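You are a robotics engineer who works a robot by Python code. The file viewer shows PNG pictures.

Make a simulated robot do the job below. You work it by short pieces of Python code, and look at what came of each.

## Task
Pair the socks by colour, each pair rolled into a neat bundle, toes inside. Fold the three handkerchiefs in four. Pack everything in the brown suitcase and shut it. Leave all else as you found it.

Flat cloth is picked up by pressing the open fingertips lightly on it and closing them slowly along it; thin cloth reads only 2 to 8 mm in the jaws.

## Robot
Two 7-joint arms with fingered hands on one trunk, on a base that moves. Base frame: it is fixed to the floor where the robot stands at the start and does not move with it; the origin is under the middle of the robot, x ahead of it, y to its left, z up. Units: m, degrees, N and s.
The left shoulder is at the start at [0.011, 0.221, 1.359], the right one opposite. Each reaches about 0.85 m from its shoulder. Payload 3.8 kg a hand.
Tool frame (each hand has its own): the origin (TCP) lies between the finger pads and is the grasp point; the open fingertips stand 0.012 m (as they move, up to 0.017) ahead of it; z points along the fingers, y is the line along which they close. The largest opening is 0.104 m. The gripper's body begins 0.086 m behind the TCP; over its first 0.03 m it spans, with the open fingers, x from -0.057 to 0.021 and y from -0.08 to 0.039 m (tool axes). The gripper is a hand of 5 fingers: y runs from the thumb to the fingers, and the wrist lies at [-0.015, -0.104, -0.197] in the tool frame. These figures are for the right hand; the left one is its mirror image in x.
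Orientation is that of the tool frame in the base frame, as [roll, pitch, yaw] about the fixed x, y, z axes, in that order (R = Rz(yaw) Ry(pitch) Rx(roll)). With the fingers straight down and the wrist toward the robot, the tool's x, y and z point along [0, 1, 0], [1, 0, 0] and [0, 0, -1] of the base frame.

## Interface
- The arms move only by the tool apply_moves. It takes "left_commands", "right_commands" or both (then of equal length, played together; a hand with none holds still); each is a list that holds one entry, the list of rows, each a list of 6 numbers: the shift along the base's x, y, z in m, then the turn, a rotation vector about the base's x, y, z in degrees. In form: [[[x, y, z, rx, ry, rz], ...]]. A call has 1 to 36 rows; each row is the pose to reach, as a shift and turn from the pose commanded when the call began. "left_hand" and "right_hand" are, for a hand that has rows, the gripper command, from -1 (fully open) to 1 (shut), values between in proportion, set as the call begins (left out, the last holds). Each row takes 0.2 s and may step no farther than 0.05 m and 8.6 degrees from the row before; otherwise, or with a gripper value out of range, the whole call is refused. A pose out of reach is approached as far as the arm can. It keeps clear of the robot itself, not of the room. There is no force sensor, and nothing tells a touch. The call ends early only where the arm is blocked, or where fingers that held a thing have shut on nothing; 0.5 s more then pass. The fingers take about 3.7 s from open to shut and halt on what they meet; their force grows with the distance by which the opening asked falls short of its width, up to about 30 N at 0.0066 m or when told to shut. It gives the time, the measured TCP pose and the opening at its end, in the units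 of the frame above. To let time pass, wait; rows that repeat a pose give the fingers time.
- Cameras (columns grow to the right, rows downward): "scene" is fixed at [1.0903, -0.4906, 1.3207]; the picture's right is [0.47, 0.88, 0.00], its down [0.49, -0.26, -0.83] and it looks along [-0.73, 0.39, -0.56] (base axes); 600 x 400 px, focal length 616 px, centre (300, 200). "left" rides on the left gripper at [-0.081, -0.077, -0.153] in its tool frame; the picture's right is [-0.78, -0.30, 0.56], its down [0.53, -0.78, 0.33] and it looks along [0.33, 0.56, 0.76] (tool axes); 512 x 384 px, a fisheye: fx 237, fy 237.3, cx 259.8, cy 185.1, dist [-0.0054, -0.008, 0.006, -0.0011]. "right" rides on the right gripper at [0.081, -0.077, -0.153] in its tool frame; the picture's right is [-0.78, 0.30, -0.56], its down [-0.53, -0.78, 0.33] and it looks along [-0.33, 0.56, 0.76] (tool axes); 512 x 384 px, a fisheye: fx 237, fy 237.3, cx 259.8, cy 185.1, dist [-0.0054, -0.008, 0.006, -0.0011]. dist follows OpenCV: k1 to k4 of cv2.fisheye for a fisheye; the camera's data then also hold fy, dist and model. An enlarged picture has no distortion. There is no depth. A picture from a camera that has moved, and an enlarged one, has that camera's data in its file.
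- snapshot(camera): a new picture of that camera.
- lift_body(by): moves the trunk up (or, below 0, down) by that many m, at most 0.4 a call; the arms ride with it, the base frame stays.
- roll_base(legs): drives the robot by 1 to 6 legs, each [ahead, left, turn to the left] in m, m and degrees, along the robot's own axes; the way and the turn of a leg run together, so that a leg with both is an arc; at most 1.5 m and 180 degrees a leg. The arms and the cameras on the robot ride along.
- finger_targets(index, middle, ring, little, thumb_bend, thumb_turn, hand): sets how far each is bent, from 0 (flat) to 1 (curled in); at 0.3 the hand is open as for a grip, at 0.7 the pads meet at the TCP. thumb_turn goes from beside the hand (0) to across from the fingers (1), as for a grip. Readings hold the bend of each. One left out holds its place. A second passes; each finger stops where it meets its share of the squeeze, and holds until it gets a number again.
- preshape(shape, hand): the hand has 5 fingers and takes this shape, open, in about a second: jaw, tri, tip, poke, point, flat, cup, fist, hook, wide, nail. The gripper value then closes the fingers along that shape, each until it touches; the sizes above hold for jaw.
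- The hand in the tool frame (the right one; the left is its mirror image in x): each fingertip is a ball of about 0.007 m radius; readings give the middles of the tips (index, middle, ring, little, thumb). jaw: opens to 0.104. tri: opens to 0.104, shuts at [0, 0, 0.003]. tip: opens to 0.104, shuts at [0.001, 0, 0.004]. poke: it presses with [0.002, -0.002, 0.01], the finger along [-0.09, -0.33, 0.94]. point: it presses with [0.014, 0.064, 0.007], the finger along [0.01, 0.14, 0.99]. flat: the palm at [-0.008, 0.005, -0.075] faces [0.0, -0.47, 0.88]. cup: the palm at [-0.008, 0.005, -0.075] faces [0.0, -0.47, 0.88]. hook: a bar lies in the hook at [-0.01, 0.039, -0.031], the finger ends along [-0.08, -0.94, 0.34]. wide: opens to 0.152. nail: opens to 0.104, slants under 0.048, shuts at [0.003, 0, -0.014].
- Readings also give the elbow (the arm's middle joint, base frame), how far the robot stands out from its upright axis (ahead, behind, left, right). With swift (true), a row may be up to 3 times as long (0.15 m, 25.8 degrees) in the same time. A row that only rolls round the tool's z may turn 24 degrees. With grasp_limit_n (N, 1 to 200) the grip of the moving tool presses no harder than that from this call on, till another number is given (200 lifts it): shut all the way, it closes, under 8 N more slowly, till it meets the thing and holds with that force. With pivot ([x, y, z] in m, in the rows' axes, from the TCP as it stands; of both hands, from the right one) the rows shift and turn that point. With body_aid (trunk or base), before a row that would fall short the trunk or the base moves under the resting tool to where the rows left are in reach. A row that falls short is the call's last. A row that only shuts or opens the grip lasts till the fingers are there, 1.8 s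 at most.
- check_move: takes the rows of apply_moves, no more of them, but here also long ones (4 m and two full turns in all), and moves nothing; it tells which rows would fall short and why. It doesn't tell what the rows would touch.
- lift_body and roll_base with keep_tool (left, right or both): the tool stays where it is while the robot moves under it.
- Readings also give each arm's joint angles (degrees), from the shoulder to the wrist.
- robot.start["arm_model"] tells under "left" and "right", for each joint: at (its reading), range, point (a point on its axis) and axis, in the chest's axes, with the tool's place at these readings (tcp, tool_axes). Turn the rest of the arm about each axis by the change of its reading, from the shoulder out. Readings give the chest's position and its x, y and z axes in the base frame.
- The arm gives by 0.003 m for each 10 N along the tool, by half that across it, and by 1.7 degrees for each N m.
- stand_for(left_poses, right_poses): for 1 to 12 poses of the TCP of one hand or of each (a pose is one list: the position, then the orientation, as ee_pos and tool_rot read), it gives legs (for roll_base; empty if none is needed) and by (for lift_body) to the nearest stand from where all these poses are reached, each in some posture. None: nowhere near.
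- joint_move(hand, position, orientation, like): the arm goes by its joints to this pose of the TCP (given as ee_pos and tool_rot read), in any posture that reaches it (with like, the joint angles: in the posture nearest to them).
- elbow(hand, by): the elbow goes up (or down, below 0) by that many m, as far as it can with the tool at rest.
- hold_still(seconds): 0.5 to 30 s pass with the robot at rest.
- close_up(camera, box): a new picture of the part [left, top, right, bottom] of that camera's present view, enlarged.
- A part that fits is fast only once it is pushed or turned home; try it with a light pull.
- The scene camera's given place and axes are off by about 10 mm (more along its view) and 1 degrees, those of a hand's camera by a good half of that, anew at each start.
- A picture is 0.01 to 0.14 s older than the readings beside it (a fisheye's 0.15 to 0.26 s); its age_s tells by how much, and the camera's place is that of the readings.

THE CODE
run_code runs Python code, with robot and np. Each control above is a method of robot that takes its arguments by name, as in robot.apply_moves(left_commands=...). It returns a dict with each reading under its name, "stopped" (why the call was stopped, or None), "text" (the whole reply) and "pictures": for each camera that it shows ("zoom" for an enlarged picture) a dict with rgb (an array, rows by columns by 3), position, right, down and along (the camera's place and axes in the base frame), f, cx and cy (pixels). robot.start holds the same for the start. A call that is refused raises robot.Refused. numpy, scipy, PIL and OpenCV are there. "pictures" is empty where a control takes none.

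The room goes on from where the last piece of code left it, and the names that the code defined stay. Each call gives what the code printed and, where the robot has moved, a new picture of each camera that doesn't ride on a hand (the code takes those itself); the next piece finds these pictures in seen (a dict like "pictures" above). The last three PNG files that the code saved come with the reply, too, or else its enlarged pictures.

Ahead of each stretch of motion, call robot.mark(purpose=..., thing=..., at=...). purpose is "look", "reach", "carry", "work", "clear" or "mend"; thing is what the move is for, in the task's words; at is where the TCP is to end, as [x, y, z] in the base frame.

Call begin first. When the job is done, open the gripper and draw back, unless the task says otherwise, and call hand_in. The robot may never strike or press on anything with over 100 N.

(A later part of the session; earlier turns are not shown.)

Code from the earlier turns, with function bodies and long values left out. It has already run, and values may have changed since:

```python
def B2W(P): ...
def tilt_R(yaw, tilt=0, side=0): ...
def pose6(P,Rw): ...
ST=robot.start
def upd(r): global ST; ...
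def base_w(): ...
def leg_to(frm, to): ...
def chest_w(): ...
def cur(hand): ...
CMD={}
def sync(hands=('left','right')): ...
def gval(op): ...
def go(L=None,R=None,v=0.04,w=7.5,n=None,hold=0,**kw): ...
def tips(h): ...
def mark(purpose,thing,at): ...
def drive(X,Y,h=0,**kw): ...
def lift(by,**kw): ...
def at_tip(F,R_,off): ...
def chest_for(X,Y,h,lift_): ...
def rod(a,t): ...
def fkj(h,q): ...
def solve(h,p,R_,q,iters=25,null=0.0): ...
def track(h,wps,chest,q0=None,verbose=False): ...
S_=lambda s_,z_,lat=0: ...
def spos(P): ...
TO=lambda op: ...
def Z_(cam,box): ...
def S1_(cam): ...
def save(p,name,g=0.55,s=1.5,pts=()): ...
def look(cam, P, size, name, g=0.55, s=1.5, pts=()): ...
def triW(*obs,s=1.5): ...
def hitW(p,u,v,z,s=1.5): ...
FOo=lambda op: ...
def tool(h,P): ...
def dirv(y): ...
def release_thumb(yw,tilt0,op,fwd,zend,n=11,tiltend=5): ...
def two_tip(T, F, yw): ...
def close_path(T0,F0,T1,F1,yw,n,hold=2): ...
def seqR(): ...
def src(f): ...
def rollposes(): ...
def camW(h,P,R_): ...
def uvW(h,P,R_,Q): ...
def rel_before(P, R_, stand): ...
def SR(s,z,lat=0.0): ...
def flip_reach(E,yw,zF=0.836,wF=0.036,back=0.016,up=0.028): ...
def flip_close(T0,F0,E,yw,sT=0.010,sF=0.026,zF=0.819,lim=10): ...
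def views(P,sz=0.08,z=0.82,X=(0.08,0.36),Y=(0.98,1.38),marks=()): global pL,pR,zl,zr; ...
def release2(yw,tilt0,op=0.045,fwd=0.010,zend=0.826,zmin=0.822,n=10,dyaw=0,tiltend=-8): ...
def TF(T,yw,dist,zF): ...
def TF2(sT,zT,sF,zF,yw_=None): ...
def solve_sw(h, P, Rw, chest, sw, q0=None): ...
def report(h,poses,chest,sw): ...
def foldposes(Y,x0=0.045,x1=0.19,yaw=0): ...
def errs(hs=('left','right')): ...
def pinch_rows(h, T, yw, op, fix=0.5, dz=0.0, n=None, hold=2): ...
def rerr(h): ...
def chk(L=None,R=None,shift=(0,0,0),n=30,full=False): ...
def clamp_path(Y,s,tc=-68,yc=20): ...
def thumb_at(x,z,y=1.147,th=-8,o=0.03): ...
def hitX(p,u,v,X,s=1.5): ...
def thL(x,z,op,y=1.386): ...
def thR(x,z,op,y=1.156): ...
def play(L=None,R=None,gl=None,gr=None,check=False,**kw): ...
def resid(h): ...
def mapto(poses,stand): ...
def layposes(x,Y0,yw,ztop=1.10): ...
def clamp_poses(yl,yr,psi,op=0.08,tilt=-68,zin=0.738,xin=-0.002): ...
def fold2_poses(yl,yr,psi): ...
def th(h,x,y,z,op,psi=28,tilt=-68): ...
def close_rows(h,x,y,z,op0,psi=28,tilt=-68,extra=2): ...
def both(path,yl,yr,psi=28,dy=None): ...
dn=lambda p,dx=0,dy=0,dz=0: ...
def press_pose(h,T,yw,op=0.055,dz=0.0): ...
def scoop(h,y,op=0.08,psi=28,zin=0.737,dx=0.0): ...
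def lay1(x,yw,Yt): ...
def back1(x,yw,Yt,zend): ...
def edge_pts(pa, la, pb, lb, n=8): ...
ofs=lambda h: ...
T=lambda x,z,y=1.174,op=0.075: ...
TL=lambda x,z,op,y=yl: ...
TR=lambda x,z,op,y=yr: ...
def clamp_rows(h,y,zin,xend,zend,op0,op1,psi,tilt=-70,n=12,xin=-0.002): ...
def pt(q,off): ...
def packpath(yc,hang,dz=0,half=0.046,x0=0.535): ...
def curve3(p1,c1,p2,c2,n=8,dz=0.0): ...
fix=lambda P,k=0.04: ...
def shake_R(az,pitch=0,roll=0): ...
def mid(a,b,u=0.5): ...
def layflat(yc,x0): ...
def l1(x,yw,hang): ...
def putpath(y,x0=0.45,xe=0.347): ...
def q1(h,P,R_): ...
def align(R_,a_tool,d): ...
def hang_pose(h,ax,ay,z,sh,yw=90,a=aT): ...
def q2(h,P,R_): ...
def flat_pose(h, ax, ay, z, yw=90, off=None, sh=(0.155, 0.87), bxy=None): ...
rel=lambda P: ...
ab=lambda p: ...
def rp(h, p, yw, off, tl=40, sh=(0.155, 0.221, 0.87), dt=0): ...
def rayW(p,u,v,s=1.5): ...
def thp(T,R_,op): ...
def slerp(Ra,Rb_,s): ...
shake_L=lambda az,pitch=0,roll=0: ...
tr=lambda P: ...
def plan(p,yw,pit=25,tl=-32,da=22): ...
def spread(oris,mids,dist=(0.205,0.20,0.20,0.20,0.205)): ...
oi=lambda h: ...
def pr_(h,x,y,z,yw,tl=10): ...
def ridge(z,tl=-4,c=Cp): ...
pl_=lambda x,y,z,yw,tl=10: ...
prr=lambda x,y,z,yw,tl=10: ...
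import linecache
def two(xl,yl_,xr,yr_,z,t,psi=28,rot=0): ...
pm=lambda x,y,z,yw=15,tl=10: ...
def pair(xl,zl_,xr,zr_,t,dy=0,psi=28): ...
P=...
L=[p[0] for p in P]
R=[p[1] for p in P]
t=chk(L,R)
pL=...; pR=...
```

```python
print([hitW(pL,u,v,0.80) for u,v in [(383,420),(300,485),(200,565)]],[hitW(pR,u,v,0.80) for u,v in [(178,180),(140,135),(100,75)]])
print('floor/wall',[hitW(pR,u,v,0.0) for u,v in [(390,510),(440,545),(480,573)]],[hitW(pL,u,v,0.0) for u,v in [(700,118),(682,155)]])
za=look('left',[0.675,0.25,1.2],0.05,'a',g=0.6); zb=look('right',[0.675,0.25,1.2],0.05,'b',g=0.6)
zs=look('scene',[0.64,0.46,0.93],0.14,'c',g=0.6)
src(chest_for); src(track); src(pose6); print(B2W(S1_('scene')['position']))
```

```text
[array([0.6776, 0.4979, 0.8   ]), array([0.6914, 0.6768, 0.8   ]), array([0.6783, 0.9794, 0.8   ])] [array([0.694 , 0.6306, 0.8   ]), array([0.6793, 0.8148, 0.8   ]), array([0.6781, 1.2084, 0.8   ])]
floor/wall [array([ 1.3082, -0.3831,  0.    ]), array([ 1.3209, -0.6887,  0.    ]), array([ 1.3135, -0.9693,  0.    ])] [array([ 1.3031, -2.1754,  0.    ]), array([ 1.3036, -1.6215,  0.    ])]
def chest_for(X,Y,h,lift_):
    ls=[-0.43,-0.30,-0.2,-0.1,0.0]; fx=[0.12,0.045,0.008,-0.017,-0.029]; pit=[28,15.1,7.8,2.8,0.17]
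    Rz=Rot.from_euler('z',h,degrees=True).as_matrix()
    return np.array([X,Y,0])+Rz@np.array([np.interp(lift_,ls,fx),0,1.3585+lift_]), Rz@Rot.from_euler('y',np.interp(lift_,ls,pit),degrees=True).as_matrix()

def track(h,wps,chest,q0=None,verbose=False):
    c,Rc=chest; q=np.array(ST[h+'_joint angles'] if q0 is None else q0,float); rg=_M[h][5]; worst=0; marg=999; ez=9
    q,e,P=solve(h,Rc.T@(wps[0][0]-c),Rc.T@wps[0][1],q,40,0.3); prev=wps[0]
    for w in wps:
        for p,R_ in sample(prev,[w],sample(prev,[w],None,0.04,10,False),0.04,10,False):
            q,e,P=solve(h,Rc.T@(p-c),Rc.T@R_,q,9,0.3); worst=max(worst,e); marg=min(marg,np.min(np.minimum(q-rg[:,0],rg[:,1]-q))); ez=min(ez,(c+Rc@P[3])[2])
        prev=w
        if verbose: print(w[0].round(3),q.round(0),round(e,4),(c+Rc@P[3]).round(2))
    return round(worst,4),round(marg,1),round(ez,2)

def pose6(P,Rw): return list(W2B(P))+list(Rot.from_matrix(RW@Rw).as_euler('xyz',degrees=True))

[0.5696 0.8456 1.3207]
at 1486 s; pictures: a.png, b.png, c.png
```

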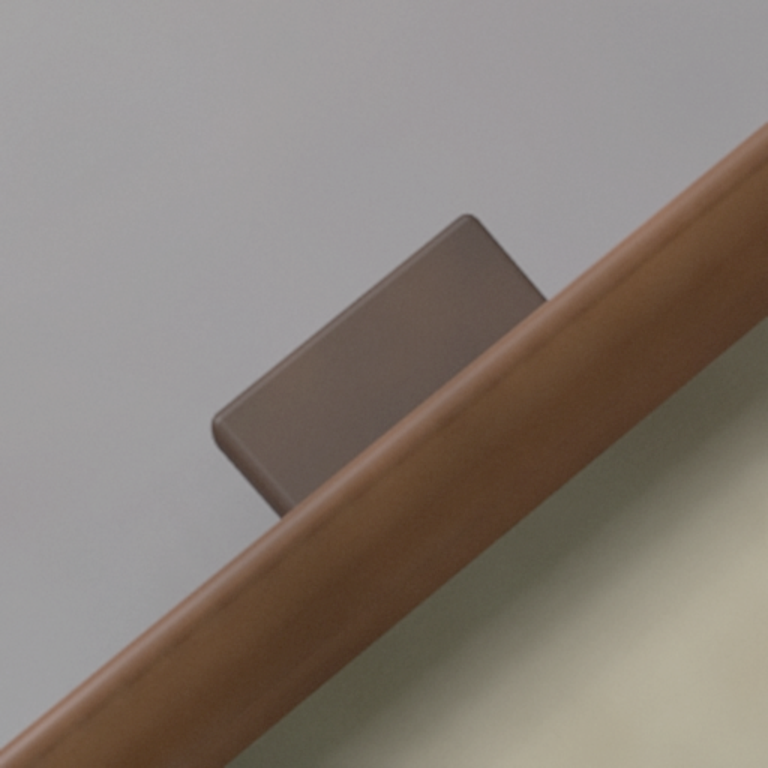

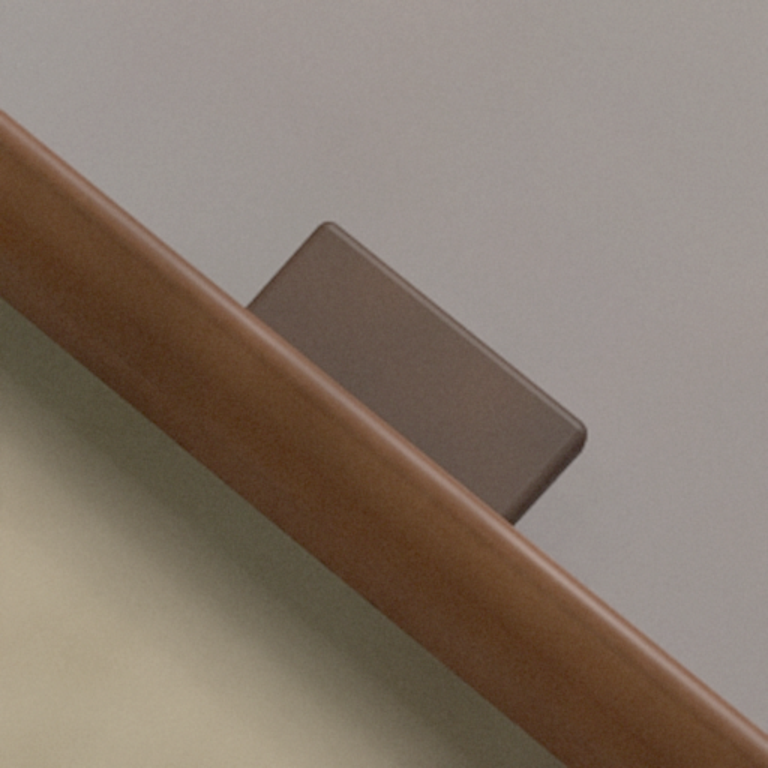

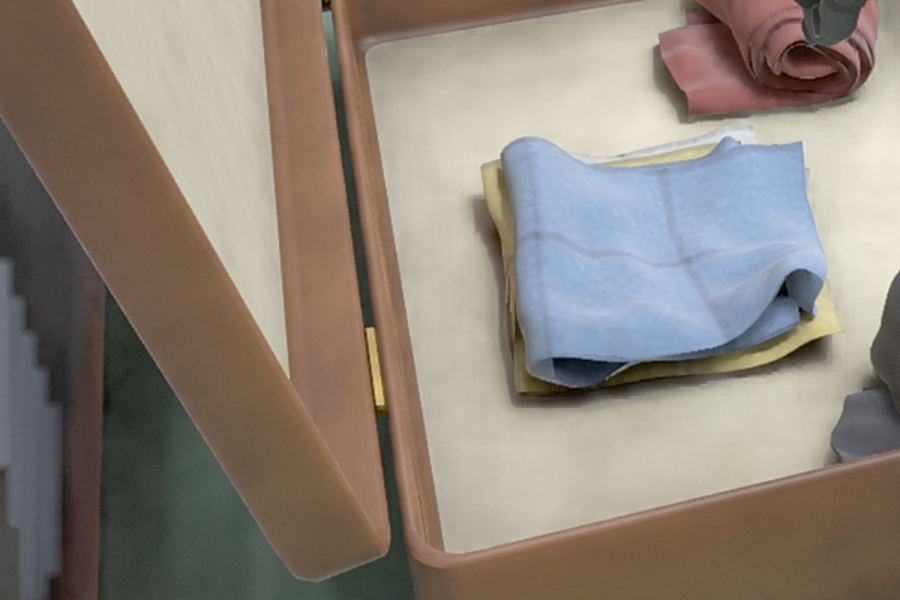

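```python
print('wall base',hitW(zs,62,500,0.0),hitW(zs,64,380,0.0),'table edge',hitW(zs,100,450,0.8))
print('tab corners',triW((za,217,422),(zb,328,225)),triW((za,470,216),(zb,582,428)))
print('lid side',[ (lambda b,d:(b+d*(0.466-b[1])/d[1]).round(4))(*rayW(zs,u,v)) for u,v in [(388,553),(305,580),(2,118),(78,2)]])
H=np.array([0.583,0.25,0.89])
def lid(a,r,n_):
    a=np.radians(a); return H+r*np.array([-np.cos(a),0,np.sin(a)])+n_*np.array([np.sin(a),0,np.cos(a)])
def lidpath(t0=-12,t1=-60,yaw1=15,r=0.325,n_=0.02,A=(103,90,75,60,45,30,15,0)):
    return [(lid(a,r,n_),tilt_R(yaw1*(1-a/103)**2,np.interp(a,[0,103],[t1,t0]))) for a in A]
for h,stands in (('right',[(-0.2165,0.259,0),(-0.21,0.40,30),(-0.21,0.42,40),(-0.21,0.45,50),(-0.21,0.45,60)]),):
  for st in stands:
    for lf in (-0.13,-0.03,-0.25):
        print(h,st,lf,track(h,lidpath(),chest_for(*st,lf)))
r=robot.stand_for(right_poses=[pose6(*p) for p in lidpath()]); print(r['text'][:600])
```

```text
wall base [ 0.9201 -0.4972  0.    ] [ 0.923  -0.6649  0.    ] table edge [0.6947 0.2945 0.8   ]
tab corners (array([0.6779, 0.2728, 1.2148]), array([0., 0.])) (array([0.6762, 0.225 , 1.2145]), array([0.0001, 0.0001]))
lid side [array([0.5905, 0.466 , 0.8952]), array([0.6147, 0.466 , 0.8929]), array([0.6525, 0.466 , 1.0715]), array([0.6296, 0.466 , 1.0988])]
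right (-0.2165, 0.259, 0) -0.13 (np.float64(1.5377), np.float64(0.0), np.float64(1.0))
right (-0.2165, 0.259, 0) -0.03 (np.float64(1.1986), np.float64(0.0), np.float64(1.38))
right (-0.2165, 0.259, 0) -0.25 (np.float64(1.5367), np.float64(0.0), np.float64(1.05))
right (-0.21, 0.4, 30) -0.13 (np.float64(1.9461), np.float64(0.0), np.float64(1.07))
right (-0.21, 0.4, 30) -0.03 (np.float64(0.0), np.float64(3.4), np.float64(1.08))
right (-0.21, 0.4, 30) -0.25 (np.float64(1.728), np.float64(0.0), np.float64(0.86))
right (-0.21, 0.42, 40) -0.13 (np.float64(0.2051), np.float64(0.0), np.float64(0.97))
right (-0.21, 0.42, 40) -0.03 (np.float64(0.011), np.float64(0.0), np.float64(1.09))
right (-0.21, 0.42, 40) -0.25 (np.float64(0.323), np.float64(0.0), np.float64(0.84))
right (-0.21, 0.45, 50) -0.13 (np.float64(0.1402), np.float64(0.0), np.float64(0.96))
right (-0.21, 0.45, 50) -0.03 (np.float64(0.0143), np.float64(0.0), np.float64(1.07))
right (-0.21, 0.45, 50) -0.25 (np.float64(0.1662), np.float64(0.0), np.float64(0.82))
right (-0.21, 0.45, 60) -0.13 (np.float64(0.0957), np.float64(0.0), np.float64(0.95))
right (-0.21, 0.45, 60) -0.03 (np.float64(0.1622), np.float64(0.0), np.float64(1.06))
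right (-0.21, 0.45, 60) -0.25 (np.float64(0.0879), np.float64(0.0), np.float64(0.81))
legs: None
by: None
at 1486 s; pictures: scene
```

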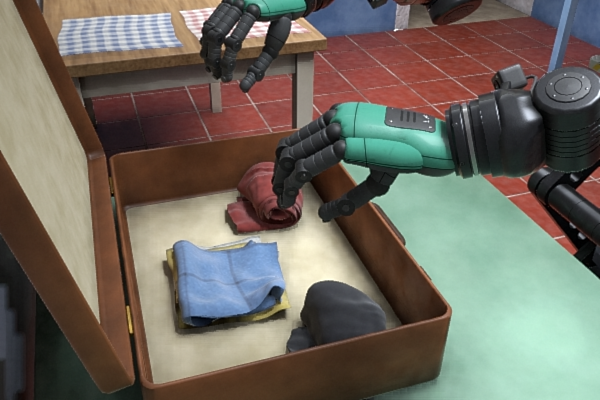

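```python
res=[]
for hd in (20,30,40):
  for Y in (0.30,0.36,0.42,0.48):
    for lf in (-0.06,0.0):
      for t0 in (-12,-20):
        for yw in (0,25):
          w,m,ez=track('right',lidpath(t0=t0,yaw1=yw,n_=0.022),chest_for(-0.215,Y,hd,lf))
          res.append((float(w),-float(m),hd,Y,lf,t0,yw,float(ez)))
res.sort()
for x in res[:25]: print(x)
print(ST['stands out'],[k for k in ST.keys()])
```

```text
(0.0, -13.7, 30, 0.3, 0.0, -20, 0, 1.1)
(0.0, -12.5, 30, 0.48, 0.0, -20, 25, 1.13)
(0.0, -12.1, 30, 0.3, 0.0, -20, 25, 1.14)
(0.0, -10.0, 30, 0.36, 0.0, -20, 0, 1.11)
(0.0, -10.0, 30, 0.42, 0.0, -20, 25, 1.1)
(0.0, -8.3, 30, 0.36, 0.0, -20, 25, 1.09)
(0.0, -7.2, 40, 0.3, 0.0, -20, 0, 1.11)
(0.0, -6.4, 40, 0.3, 0.0, -12, 0, 1.11)
(0.0, -6.0, 40, 0.3, 0.0, -20, 25, 1.15)
(0.0, -5.9, 30, 0.48, 0.0, -20, 0, 1.1)
(0.0, -5.9, 40, 0.48, 0.0, -20, 25, 1.24)
(0.0, -5.5, 30, 0.3, -0.06, -20, 0, 1.05)
(0.0, -5.4, 30, 0.48, -0.06, -20, 25, 1.07)
(0.0, -5.3, 40, 0.42, 0.0, -20, 25, 1.12)
(0.0, -5.2, 40, 0.3, 0.0, -12, 25, 1.15)
(0.0, -5.2, 40, 0.48, 0.0, -12, 0, 1.11)
(0.0, -4.8, 40, 0.42, 0.0, -12, 25, 1.12)
(0.0, -4.4, 40, 0.36, 0.0, -20, 25, 1.11)
(0.0, -4.2, 40, 0.36, 0.0, -20, 0, 1.12)
(0.0, -4.0, 40, 0.48, 0.0, -20, 0, 1.22)
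(0.0, -3.7, 40, 0.36, 0.0, -12, 25, 1.11)
(0.0, -3.6, 30, 0.3, -0.06, -20, 25, 1.1)
(0.0, -3.4, 40, 0.36, 0.0, -12, 0, 1.12)
(0.0, -2.6, 40, 0.48, -0.06, -20, 25, 1.24)
(0.0, -2.0, 30, 0.42, -0.06, -20, 25, 1.07)
[0.67, 0.37, 0.52, 0.47] ['stopped', 'text', 'time_s', 'left_ee_pos', 'left_tool_rot', 'left_opening', 'left_shape', 'left_bend', 'left_fingertips', 'left_joint angles', 'left_elbow', 'right_ee_pos', 'right_tool_rot', 'right_opening', 'right_shape', 'right_bend', 'right_fingertips', 'right_joint angles', 'right_elbow', "left joints allow a turn about the tool's z of", "right joints allow a turn about the tool's z of", 'trunk travel left (down, up)', 'robot x, y, heading', 'stands out', 'chest position', 'chest axes', 'pictures']
at 1486 s; pictures: none, as the robot has not moved
```

```python
L=[(np.array([0.27,0.47,1.02]),tilt_R(-20,-40)),(np.array([0.15,0.53,0.98]),tilt_R(-12,-45))]
R=[(np.array([0.44,0.17,1.09]),tilt_R(20,-33)),(np.array([0.47,0.22,1.15]),tilt_R(12,-30))]
t=chk(L,R); print(t)
if t.startswith('every'):
    mark('reach','brown suitcase',lid(103,0.325,0.022))
    r=go(L,R,v=0.04,w=6,gr=gval(0.034))
    r=lift(0.13); print(r.get('stopped'),chest_w()[0],ST['stands out'])
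    if not r.get('stopped'):
        r=drive(-0.215,0.33,30,keep_tool='right'); print(r.get('stopped'),r['text'][-400:])
    pR=S1_('right'); save(pR,'a',0.6,1.5)
```

```text
every row is in reach
t1489.1 left [0.1511 0.5312 0.979 ] err [ 0.0011  0.0012 -0.001 ] 0.5 deg open 0.0273 q [51.2, 106.6, -100.5, 143.8, -71.1, -45.4, 137.2]
t1489.1 right [0.4704 0.2204 1.1498] err [ 0.0004  0.0004 -0.0002] 0.3 deg open 0.0325 q [61.3, 11.3, -34.9, 85.6, 14.4, -65.6, 26.1]
chest [-0.245   0.259   1.3604] [ 1.     -0.0047 -0.0029] [-0.43, 0.026]
t1491.3 left [0.1504 0.5302 1.1096] err [0. 0. 0.] 0.0 deg open 0.0273 q [28.7, 103.6, -80.4, 141.7, -66.7, -48.2, 137.2]
t1491.3 right [0.4704 0.2203 1.2778] err [0. 0. 0.] 0.0 deg open 0.0325 q [55.3, 3.5, -26.2, 80.4, 9.1, -63.8, 17.5]
None [-0.245   0.259   1.3604] [0.73, 0.37, 0.58, 0.36]
STOPPED: stopped in leg 1: the robot was blocked (the scanner: something stands in the base's way); the commanded pose is now the measured one
base [-0.2101  0.3098 22.    ]
t1497.8 left [0.0237 0.7028 1.1107] err [0. 0. 0.] 0.0 deg open 0.0273 q [28.8, 103.8, -80.4, 141.8, -66.6, -48.2, 137.2]
t1497.8 right [0.4706 0.2188 1.2791] err [0. 0. 0.] 0.0 deg open 0.0325 q [34.0, 29.5, -0.5, 108.6, 15.5, -75.4, 16.4]
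stopped in leg 1: the robot was blocked (the scanner: something stands in the base's way); the commanded pose is now the measured one .1066, 1.1661]
trunk travel left (down, up): [-0.43, 0.027]
robot x, y, heading: [0.6816, 0.3626, -76.9]
stands out: [0.63, 0.34, 0.58, 0.43]
chest position: [0.6771, 0.3915, 1.36]
chest axes: [[0.2308, -0.973, -0.0026], [0.973, 0.2308, 0.0], [0.0006, -0.0025, 1.0]]
stopped in leg 1: the robot was blocked (the scanner: something stands in the base's way); the commanded pose is now the measured one
at 1498 s; pictures: scene, a.png
```

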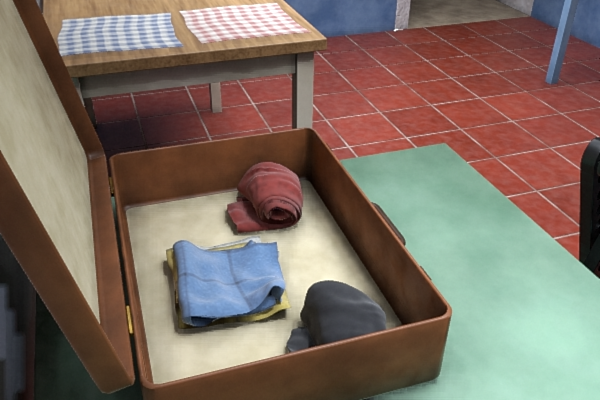

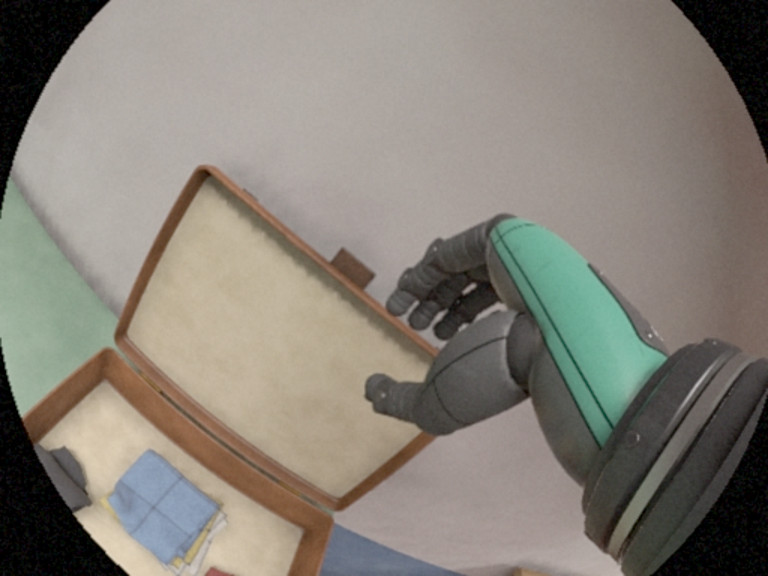

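```python
def pre_tab(t0,Yo=0.006):
    R0=tilt_R(0,t0); G=lid(103,0.326,0.022)+[0,Yo,0]
    return [(lid(103,0.385,-0.005)+[0,Yo,0],R0),(lid(103,0.36,0.018)+[0,Yo,0],R0),(G,R0)]
for t0 in (-14,-20,-26,-32):
    P=pre_tab(t0)+lidpath(t0=t0,yaw1=10,n_=0.022)[1:]
    print(t0,chk(None,P,n=36)[:230])
```

```text
-14 right hand would fall short: row 8, 9, 10, 11, 12 (row 8: the arm is stretched; short by 0.013 m and 1.0 degrees; another posture of the arm reaches the last pose; with body_aid the robot looks for a place from which the rows are 
-20 right hand would fall short: row 9, 10, 11 (row 9: the arm is stretched; short by 0.019 m and 1.0 degrees; another posture of the arm reaches the last pose; with body_aid the robot looks for a place from which the rows are in reac
-26 right hand would fall short: row 10, 11 (row 10: the arm is stretched; short by 0.019 m and 0.0 degrees; another posture of the arm reaches the last pose; with body_aid the robot looks for a place from which the rows are in reach)
-32 every row is in reach
at 1498 s; pictures: scene
```

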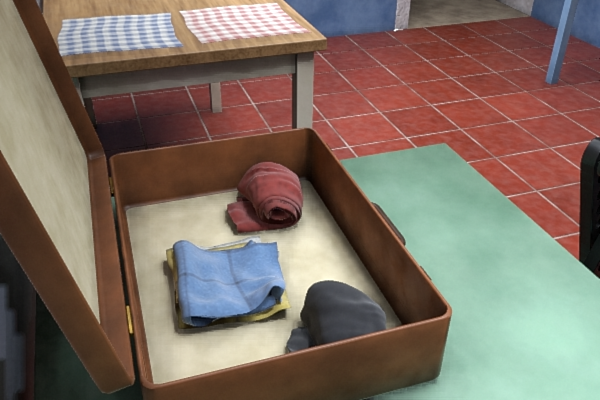

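```python
for st in [(-0.21,0.37,32),(-0.21,0.39,36),(-0.21,0.41,40)]:
    for t0 in (-12,-18):
        P=[CMD['right']]+pre_tab(t0)+lidpath(t0=t0,yaw1=15,n_=0.022)[1:]
        print(st,t0,chk(None,mapto(P,st),n=36)[:120])
```

```text
(-0.21, 0.37, 32) -12 every row is in reach
(-0.21, 0.37, 32) -18 every row is in reach
(-0.21, 0.39, 36) -12 every row is in reach
(-0.21, 0.39, 36) -18 every row is in reach
(-0.21, 0.41, 40) -12 every row is in reach
(-0.21, 0.41, 40) -18 every row is in reach
at 1498 s; pictures: scene
```

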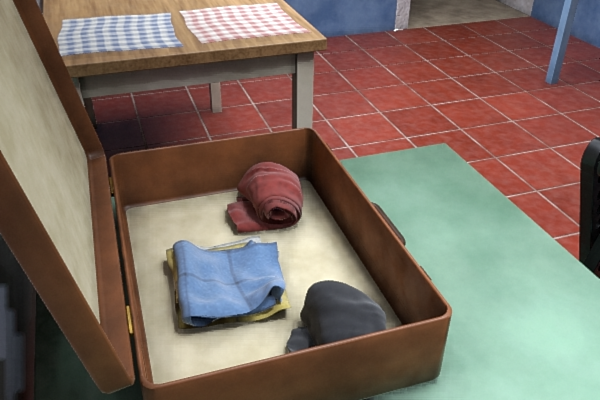

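```python
r=drive(-0.215,0.40,36,keep_tool='right'); print(r.get('stopped'))
t0=-13
P=pre_tab(t0)
t=chk(None,P+lidpath(t0=t0,yaw1=15,n_=0.022)[1:],n=36); print(t)
if t.startswith('every'):
    r=go(None,P[:2],v=0.03,w=6,gr=gval(0.03))
    za=look('right',[0.675,0.25,1.21],0.05,'a',g=0.6); zb=look('left',[0.675,0.25,1.21],0.07,'b',g=0.6)
    print(tips('right').round(4))
```

```text
STOPPED: stopped in leg 1: the robot was blocked (the scanner: something stands in the base's way); the commanded pose is now the measured one
base [-0.2073  0.3159 22.5   ]
t1500.3 left [0.0212 0.7071 1.1106] err [0. 0. 0.] 0.0 deg open 0.0273 q [28.8, 103.8, -80.4, 141.8, -66.6, -48.2, 137.2]
t1500.3 right [0.4704 0.219  1.2792] err [0. 0. 0.] 0.0 deg open 0.0325 q [33.4, 29.9, 0.3, 109.0, 15.7, -75.6, 16.3]
stopped in leg 1: the robot was blocked (the scanner: something stands in the base's way); the commanded pose is now the measured one
right hand would fall short: row 8, 9, 10, 11, 12 (row 8: the arm is stretched; short by 0.014 m and 1.0 degrees; another posture of the arm reaches the last pose; with body_aid the robot looks for a place from which the rows are in reach)
at 1500 s; pictures: scene
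```

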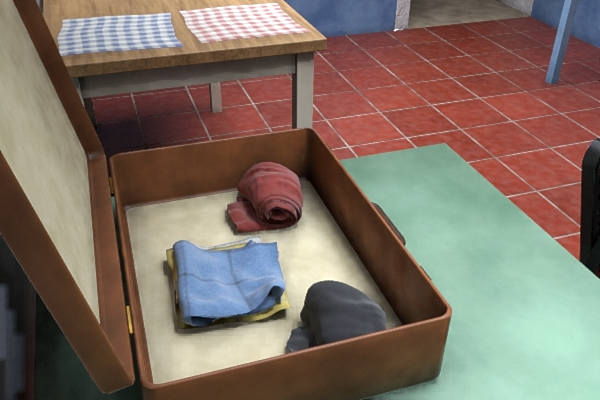

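```python
pL=S1_('left'); pR=S1_('right'); ps=S1_('scene')
save(pL,'a',0.6,1.5)
z=Z_('scene',[450,100,600,330]); save(z,'b',0.5,1.5)
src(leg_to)
ks=[k for k in linecache.cache if str(k).startswith('code')]
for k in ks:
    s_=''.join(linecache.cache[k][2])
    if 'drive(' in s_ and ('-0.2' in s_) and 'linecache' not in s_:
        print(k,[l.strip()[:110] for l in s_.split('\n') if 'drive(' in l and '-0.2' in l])
```

```text
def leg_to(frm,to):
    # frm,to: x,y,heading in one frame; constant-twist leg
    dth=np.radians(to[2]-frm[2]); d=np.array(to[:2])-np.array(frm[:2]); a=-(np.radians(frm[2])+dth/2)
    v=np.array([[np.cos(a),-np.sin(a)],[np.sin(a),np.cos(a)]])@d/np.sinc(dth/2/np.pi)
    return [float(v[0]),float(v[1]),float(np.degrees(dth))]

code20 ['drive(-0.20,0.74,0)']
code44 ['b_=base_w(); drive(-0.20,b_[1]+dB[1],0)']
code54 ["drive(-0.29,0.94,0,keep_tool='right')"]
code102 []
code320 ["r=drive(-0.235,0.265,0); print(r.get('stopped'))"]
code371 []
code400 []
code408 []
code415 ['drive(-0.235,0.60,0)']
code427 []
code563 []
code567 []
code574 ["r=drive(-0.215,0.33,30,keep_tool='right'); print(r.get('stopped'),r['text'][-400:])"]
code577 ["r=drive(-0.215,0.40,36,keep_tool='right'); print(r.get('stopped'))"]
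at 1500 s; pictures: a.png, b.png
```

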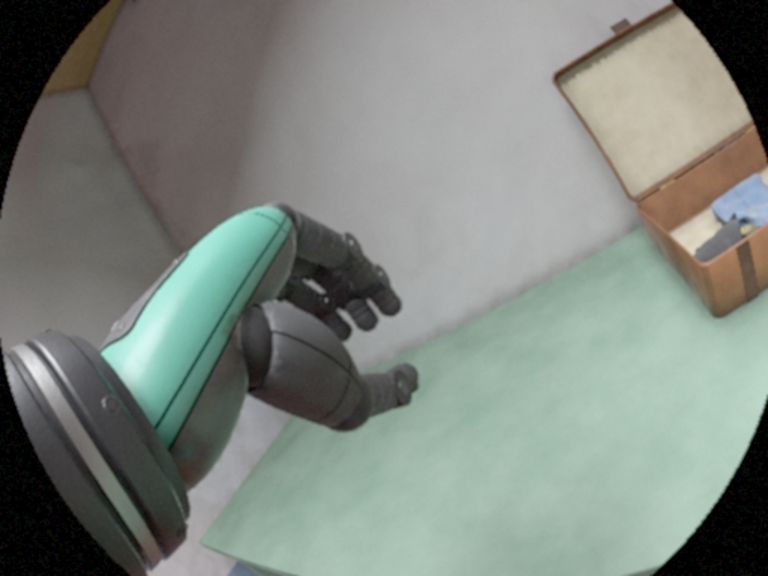

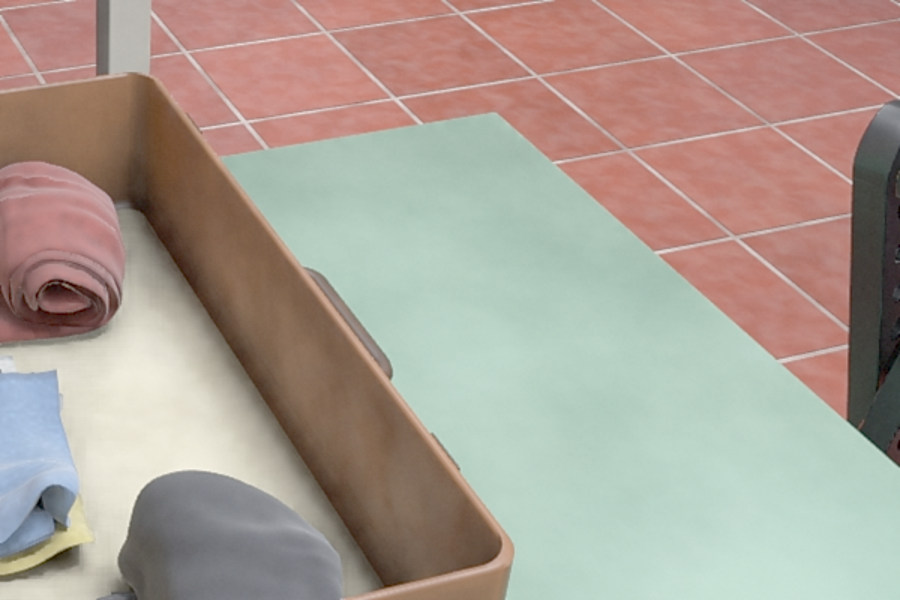

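```python
for u,v in [(853,160),(848,420),(895,100)]:
    b,d=rayW(z,u,v); print([(b+d*(Y-b[1])/d[1]).round(3).tolist() for Y in (0.35,0.30,0.25,0.20)])
print('edge',hitW(z,497,114,0.8),hitW(z,850,422,0.8))
for st in [(-0.24,0.39,36),(-0.24,0.41,45),(-0.25,0.42,50),(-0.26,0.44,55),(-0.27,0.44,60)]:
    for t0 in (-13,-20):
        P=[CMD['right']]+pre_tab(t0)+lidpath(t0=t0,yaw1=15,n_=0.022)[1:]
        print(st,t0,chk(None,mapto(P,st),n=36)[:120])
r=robot.stand_for(right_poses=[pose6(*p) for p in pre_tab(-18)[1:]+lidpath(t0=-18,yaw1=15,n_=0.022)[1::2]]); print(r['text'][:300])
```

```text
[[0.042, 0.35, 0.949], [-0.011, 0.3, 0.911], [-0.065, 0.25, 0.874], [-0.118, 0.2, 0.836]]
[[-0.007, 0.35, 0.782], [-0.065, 0.3, 0.727], [-0.123, 0.25, 0.673], [-0.181, 0.2, 0.618]]
[[0.028, 0.35, 0.977], [-0.027, 0.3, 0.943], [-0.082, 0.25, 0.908], [-0.137, 0.2, 0.873]]
edge [0.0162 0.0229 0.8   ] [0.0131 0.3685 0.8   ]
(-0.24, 0.39, 36) -13 right hand would fall short: row 15, 16 (row 15: the arm is stretched; short by 0.014 m and 1.0 degrees; another posture
(-0.24, 0.39, 36) -20 every row is in reach
(-0.24, 0.41, 45) -13 every row is in reach
(-0.24, 0.41, 45) -20 every row is in reach
(-0.25, 0.42, 50) -13 every row is in reach
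(-0.25, 0.42, 50) -20 every row is in reach
(-0.26, 0.44, 55) -13 every row is in reach
(-0.26, 0.44, 55) -20 every row is in reach
(-0.27, 0.44, 60) -13 every row is in reach
(-0.27, 0.44, 60) -20 every row is in reach
legs: [[0.0, 0.075, 0.0], [0.0, 0.0, 60.0]]
by: 0.0
at 1500 s; pictures: scene
```

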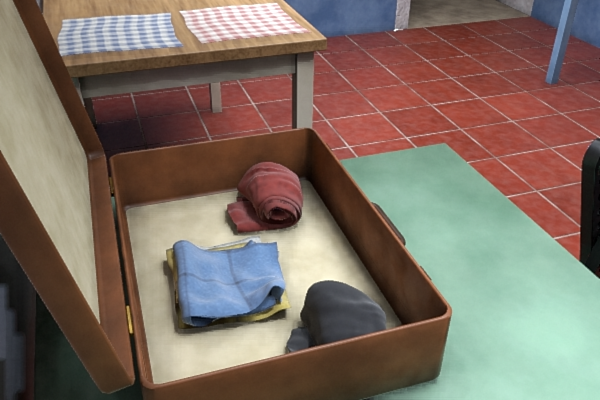

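```python
t0=-14
P=pre_tab(t0); full=P+lidpath(t0=t0,yaw1=15,n_=0.022)[1:]
t=chk(None,mapto([CMD['right']]+full,(-0.242,0.394,47.5)),n=36); print(t)
if t.startswith('every'):
    r=upd(robot.roll_base(legs=[[0,0.085,0],[0,0,25]],keep_tool='right')); sync(); print(r.get('stopped'),base_w())
    t=chk(None,full,n=36); print(t)
    if t.startswith('every'):
        r=go(None,P[:2],v=0.03,w=6,gr=gval(0.03))
        za=look('right',[0.675,0.25,1.21],0.05,'a',g=0.6); save(S1_('right'),'b',0.6,1.5)
        print(tips('right').round(4))
```

```text
every row is in reach
None [-0.2401  0.3941 47.6   ]
every row is in reach
t1508.8 right [0.6738 0.2543 1.2483] err [-0.0078 -0.0017  0.0116] 2.2 deg open 0.0281 q [63.8, 52.8, 0.3, 39.8, 16.1, -59.1, 6.7]
OFF -> sync right
[[0.6963 0.2602 1.2509]
 [0.6886 0.2428 1.25  ]
 [0.6951 0.2277 1.2538]
 [0.6944 0.2112 1.2668]
 [0.653  0.255  1.239 ]]
at 1509 s; pictures: scene, a.png, b.png
```

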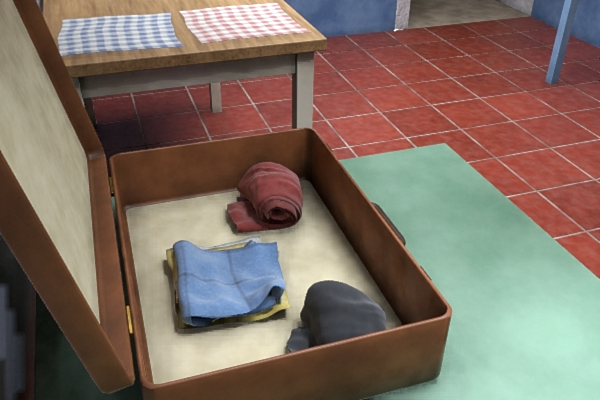

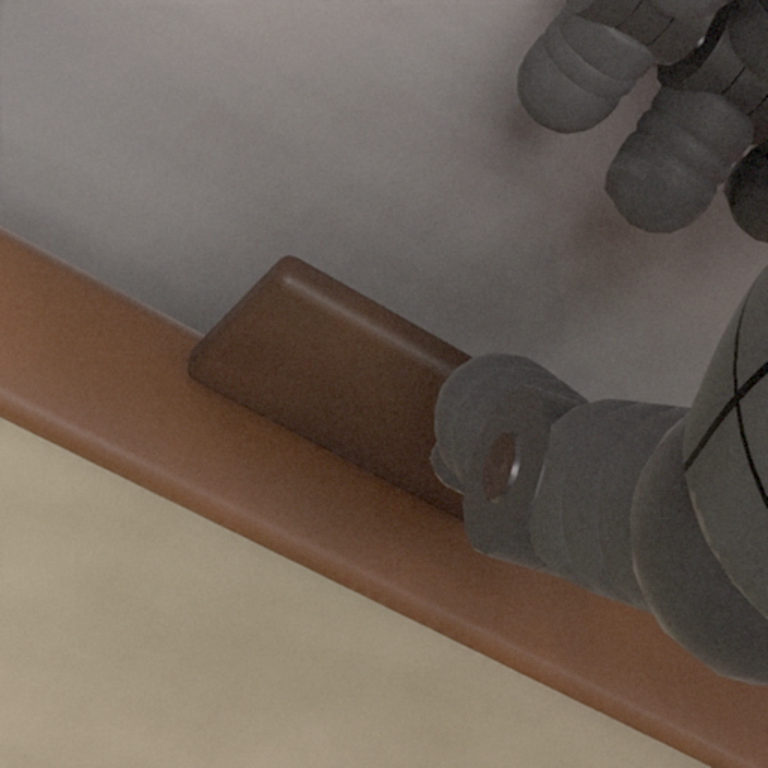

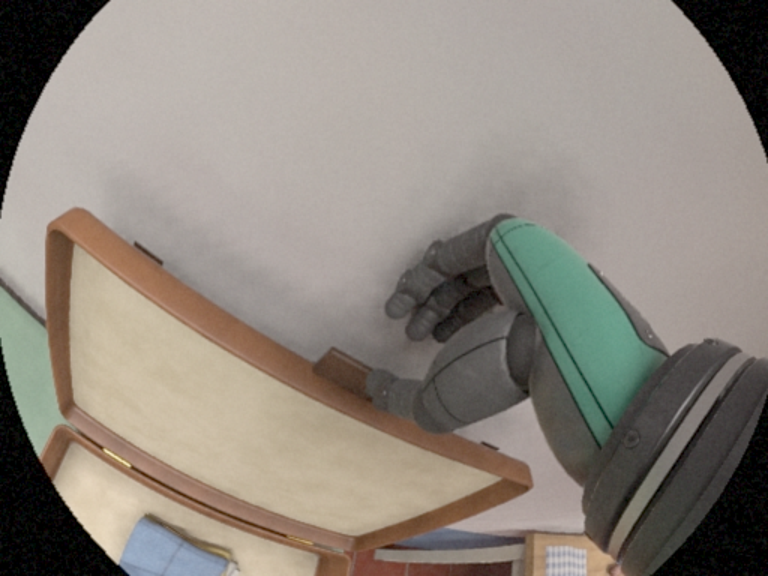

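```python
print(triW((za,288,272),(zb,328,225)))
b,d=rayW(za,288,272); print((b+d*(0.2728-b[1])/d[1]).round(4),(b+d*(1.2148-b[2])/d[2]).round(4))
b,d=rayW(za,192,368); print('root',(b+d*(0.273-b[1])/d[1]).round(4))
print(cur('right'),ST['right_bend'])
t0=-22; R0=tilt_R(0,t0)
P=[(np.array([0.672,0.255,1.232]),R0),(np.array([0.675,0.255,1.2045]),R0)]
print(chk(None,P+lidpath(t0=t0,yaw1=15,n_=0.021,r=0.327)[1:],n=36))
```

```text
(array([0.6775, 0.2724, 1.2148]), array([0.0003, 0.0003]))
[0.6765 0.2728 1.2164] [0.6776 0.2722 1.2148]
root [0.6715 0.273  1.1937]
(array([0.6738, 0.2543, 1.2483]), array([[ 0.007 ,  0.9603,  0.279 ],
       [ 1.    , -0.0057, -0.0053],
       [-0.0035,  0.279 , -0.9603]])) [0.58, 0.64, 0.59, 0.58, 0.58, 1.0]
every row is in reach
at 1509 s; pictures: scene
```

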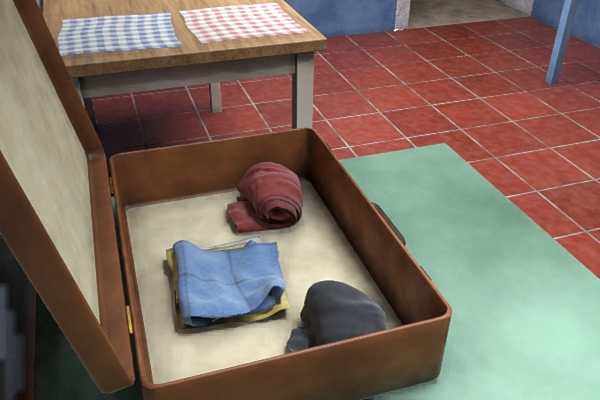

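```python
h0=look('right',[0.583,0.385,0.89],0.035,'a',g=0.6)
r=go(None,P[:1],v=0.012,w=4,gr=gval(0.025)); print(ST['right_bend'],tips('right').round(4))
h1=look('right',[0.583,0.385,0.89],0.035,'a',g=0.6); h2=look('left',[0.583,0.385,0.89],0.05,'b',g=0.6); h3=look('scene',[0.595,0.385,0.89],0.035,'c',g=0.6)
print(B2W(h1['position']),B2W(h2['position']))
```

```text
t1509.7 right [0.6757 0.2556 1.2262] err [ 0.0037  0.0006 -0.0058] 0.7 deg open 0.0244 q [49.0, 53.8, 6.0, 50.7, 18.6, -54.8, 11.4]
[0.61, 0.61, 0.61, 0.6, 0.61, 1.0] [[0.6959 0.2616 1.2298]
 [0.6947 0.244  1.2305]
 [0.6942 0.2294 1.2336]
 [0.6926 0.2129 1.2456]
 [0.6584 0.2551 1.216 ]]
[0.5479 0.338  1.3448] [-0.2858  0.6928  1.1616]
at 1510 s; pictures: scene, a.png, b.png, c.png
```

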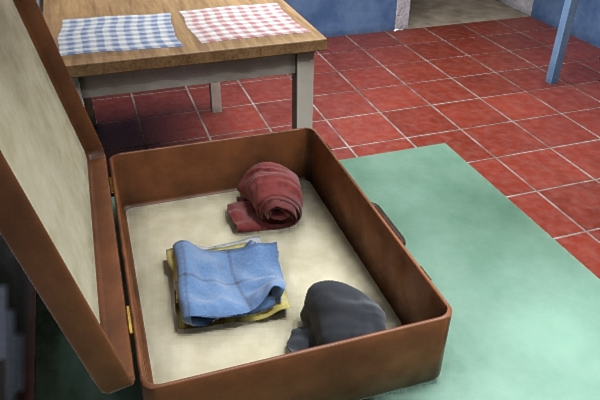

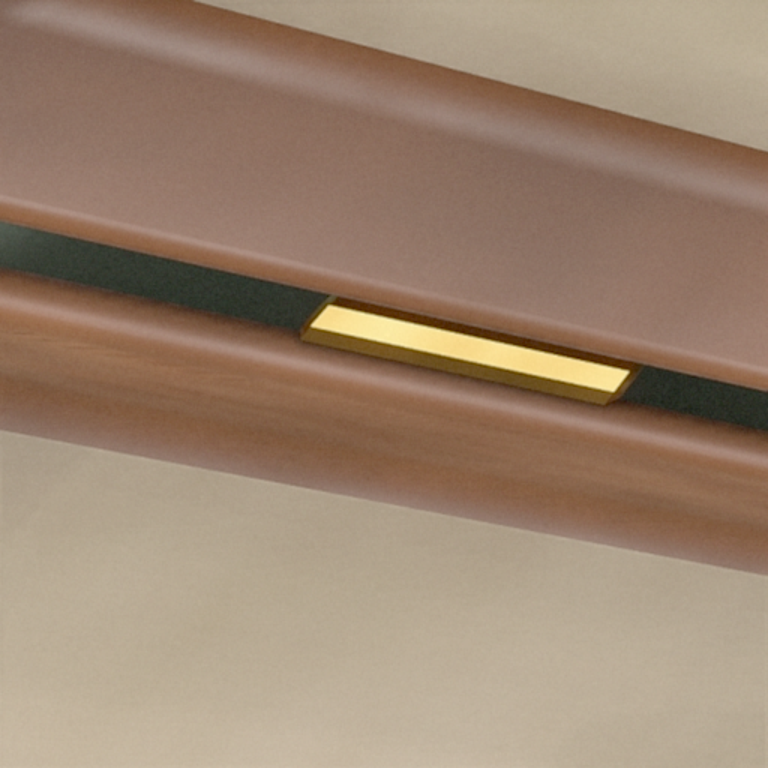

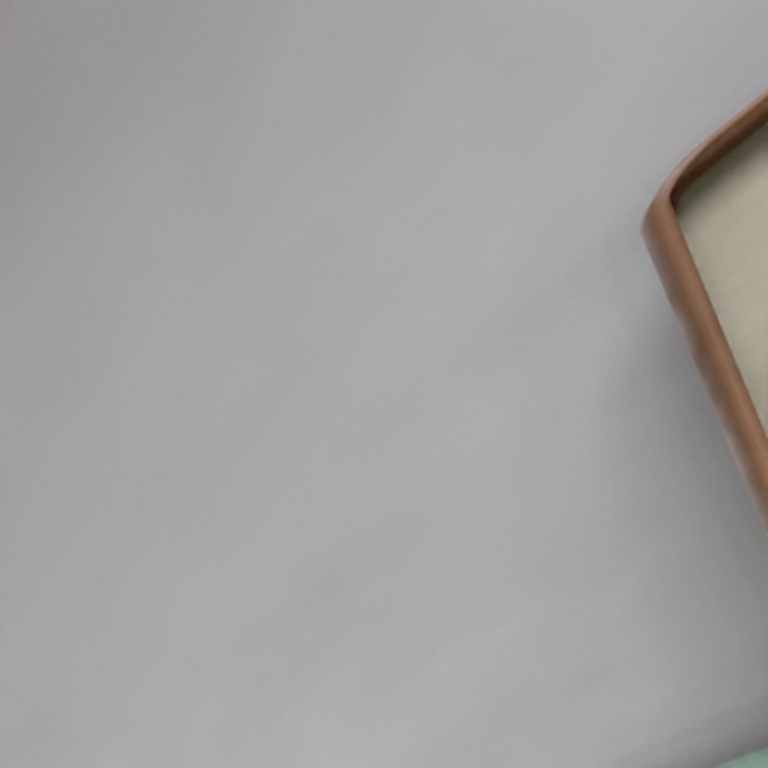

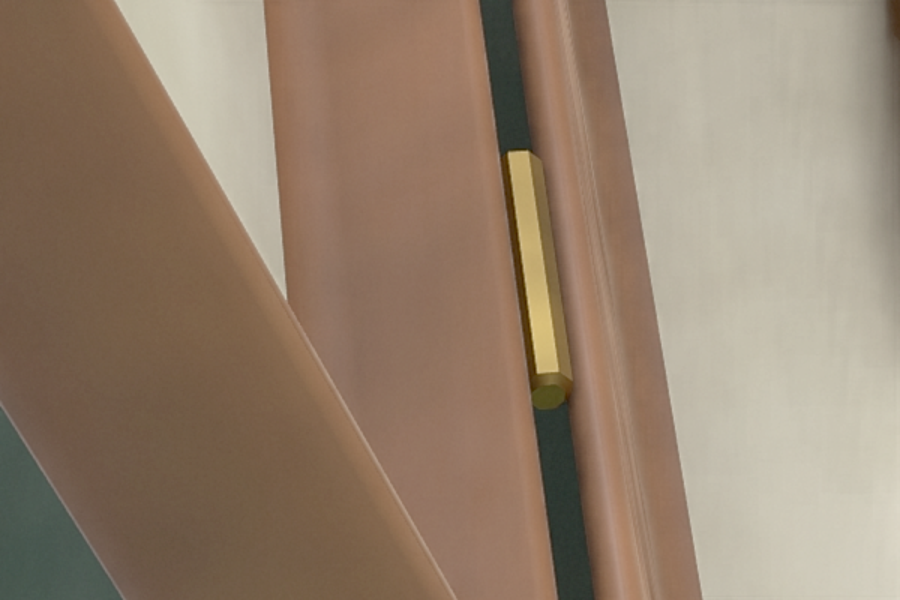

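```python
sync(['right']); print(CMD['right'][0])
print([hitW(h1,470,347,z_) for z_ in (0.88,0.89,0.90)])
pR=S1_('right'); pL=S1_('left')
h4=look('right',[0.583,0.115,0.89],0.035,'a',g=0.6)
z5=Z_('left',[440,70,512,150]); save(z5,'b',0.6,1.5)
h6=look('right',[0.675,0.25,1.21],0.04,'c',g=0.55)
```

```text
[0.6757 0.2556 1.2262]
[array([0.5858, 0.3824, 0.88  ]), array([0.5849, 0.3815, 0.89  ]), array([0.5841, 0.3805, 0.9   ])]
at 1510 s; pictures: a.png, b.png, c.png
```

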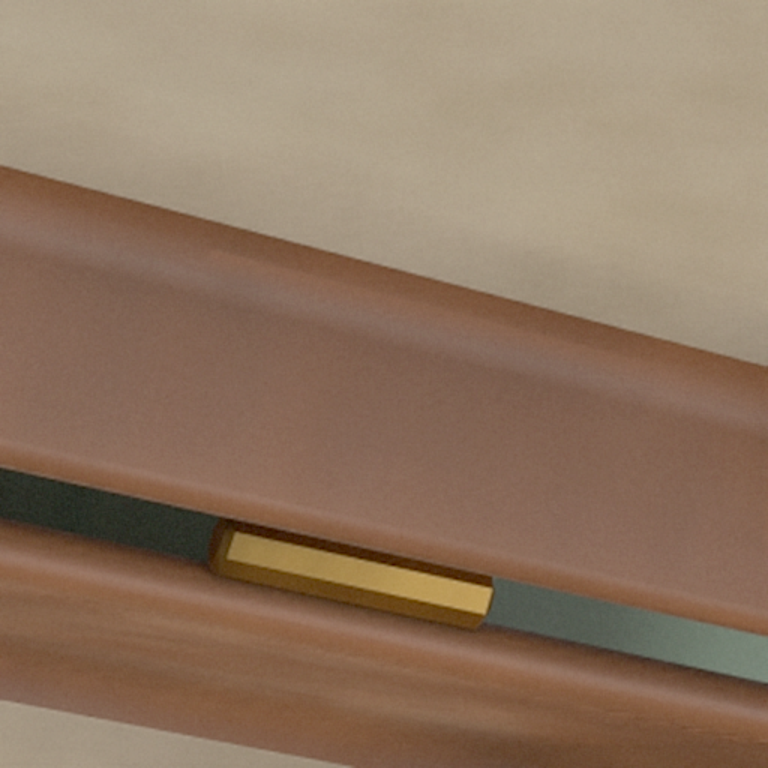

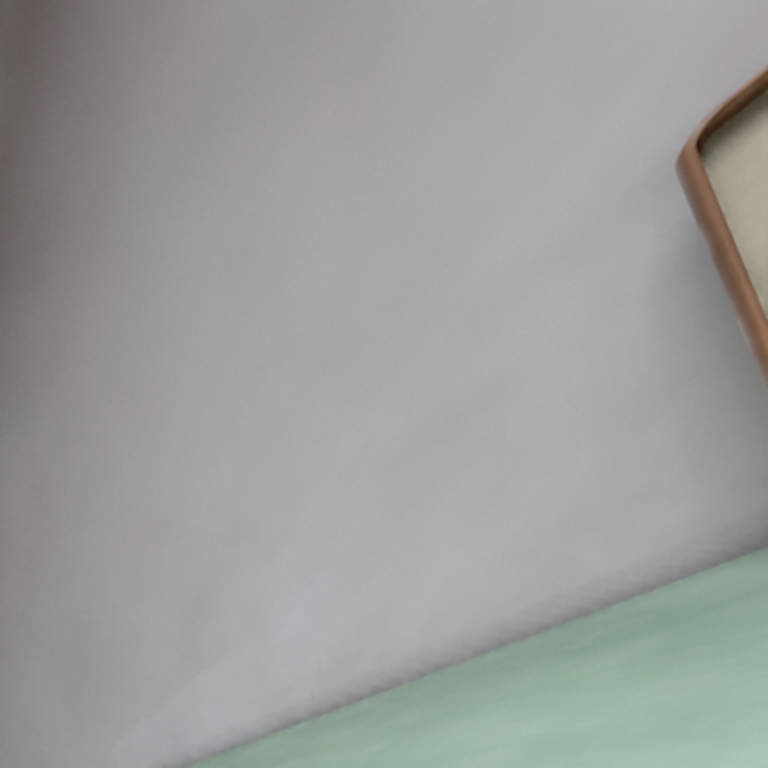

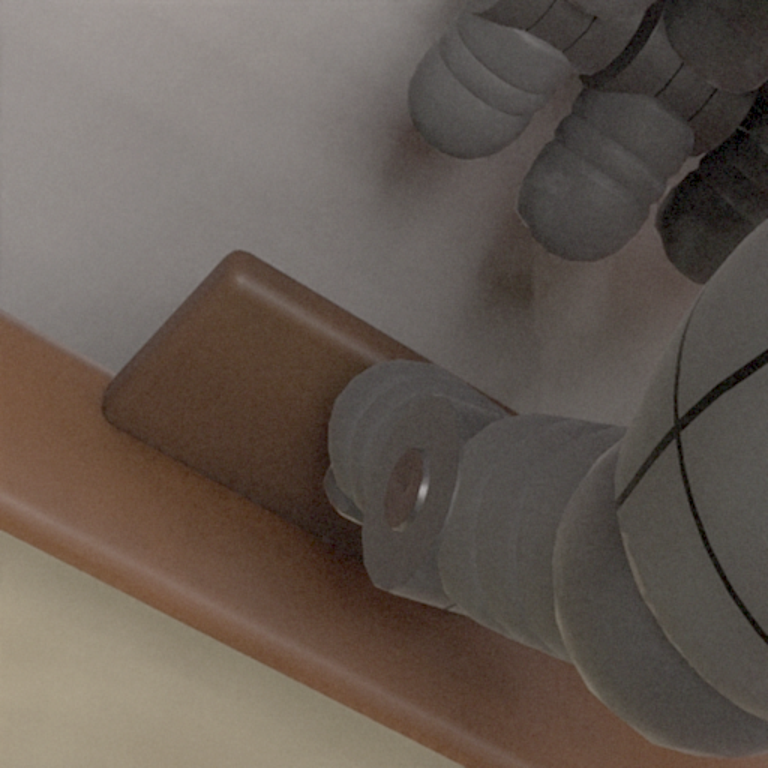

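```python
print('hinge scene',hitW(h3,540,275,0.888),'front rim outer',hitW(z,400,392,0.888),hitW(z,250,200,0.888),hitW(z,510,545,0.888))
print('root',triW((za,192,368),(h6,106,410)),'tip',triW((za,288,272),(h6,239,277),(zb,328,225)))
b,d=rayW(h6,106,410); print([(b+d*(Y-b[1])/d[1]).round(4) for Y in (0.273,0.275)])
H=np.array([0.585,0.25,0.888]); u_=np.array([np.sin(np.radians(12.7)),0,np.cos(np.radians(12.7))]); n_v=np.array([u_[2],0,-u_[0]])
def rn(P): return round(float((P-H)@u_),4),round(float((P-H)@n_v),4)
b,d=rayW(h6,106,410); s_=(0.0185-(b-H)@n_v)/(d@n_v); Pq=b+d*s_; print(Pq,rn(Pq))
for u,v in [(0,520),(230,650),(450,760)]:
    b,d=rayW(h6,u,v); s_=(0.0-(b-H)@n_v)/(d@n_v); print('rim inner',rn(b+d*s_))
print([rn(p) for p in tips('right')])
```

```text
hinge scene [0.5854 0.3809 0.888 ] front rim outer [0.2772 0.3693 0.888 ] [0.2768 0.202  0.888 ] [0.2809 0.4675 0.888 ]
root (array([0.6899, 0.2623, 1.1641]), array([0.0003, 0.0003])) tip (array([0.6758, 0.2721, 1.214 ]), array([0.002 , 0.0021, 0.0003]))
[array([0.6693, 0.273 , 1.1902]), array([0.6655, 0.275 , 1.195 ])]
[0.6714 0.2718 1.1874] (0.3111, 0.0185)
rim inner (0.3082, -0.0)
rim inner (0.3064, 0.0)
rim inner (0.3064, 0.0)
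[(0.3578, 0.033), (0.3583, 0.0318), (0.3612, 0.0305), (0.3725, 0.0263), (0.3361, -0.0005)]
at 1510 s; pictures: none, as the robot has not moved
```

```python
A0=102.7
def lid(a,r,n_,Y=0.256):
    a=np.radians(a); return np.array([0.585,Y,0.888])+r*np.array([-np.cos(a),0,np.sin(a)])+n_*np.array([np.sin(a),0,np.cos(a)])
def grip(a,tl,yw=0,r=0.3262,n_=0.022): return at_tip(lid(a,r,n_),tilt_R(yw,tl),[0,0,0.004])
P=[grip(A0,-22,r=0.336,n_=0.0195),grip(A0,-21,n_=0.0215)]
sw=[grip(90,-16),grip(75,-18),grip(60,-30,3),grip(45,-42,6),grip(30,-51,9),grip(15,-57,12),grip(0,-60,14)]
t=chk(None,P+sw,n=36); print(t)
if t.startswith('every'):
    mark('reach','brown suitcase',P[-1][0])
    r=go(None,P,v=0.005,w=3,gr=gval(0.018)); print([rn(p) for p in tips('right')],ST['right_bend'])
    if resid('right')[0]<0.004:
        r=play(None,[CMD['right']]*3,gr=1,grasp_limit_n=10); print([rn(p) for p in tips('right')],ST['right_bend'],ST['right_opening'])
    h6=look('right',[0.675,0.25,1.205],0.04,'a',g=0.55)
```

```text
every row is in reach
t1511.4 right [0.677  0.2557 1.2105] err [ 0.0007 -0.0003  0.0053] 0.5 deg open 0.0183 q [48.6, 53.2, 6.1, 48.9, 18.9, -53.4, 11.1]
[(0.3395, 0.0339), (0.3402, 0.0345), (0.3434, 0.0327), (0.3555, 0.0269), (0.3246, 0.0077)] [0.63, 0.63, 0.64, 0.64, 0.63, 1.0]
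at 1511 s; pictures: scene, a.png
```

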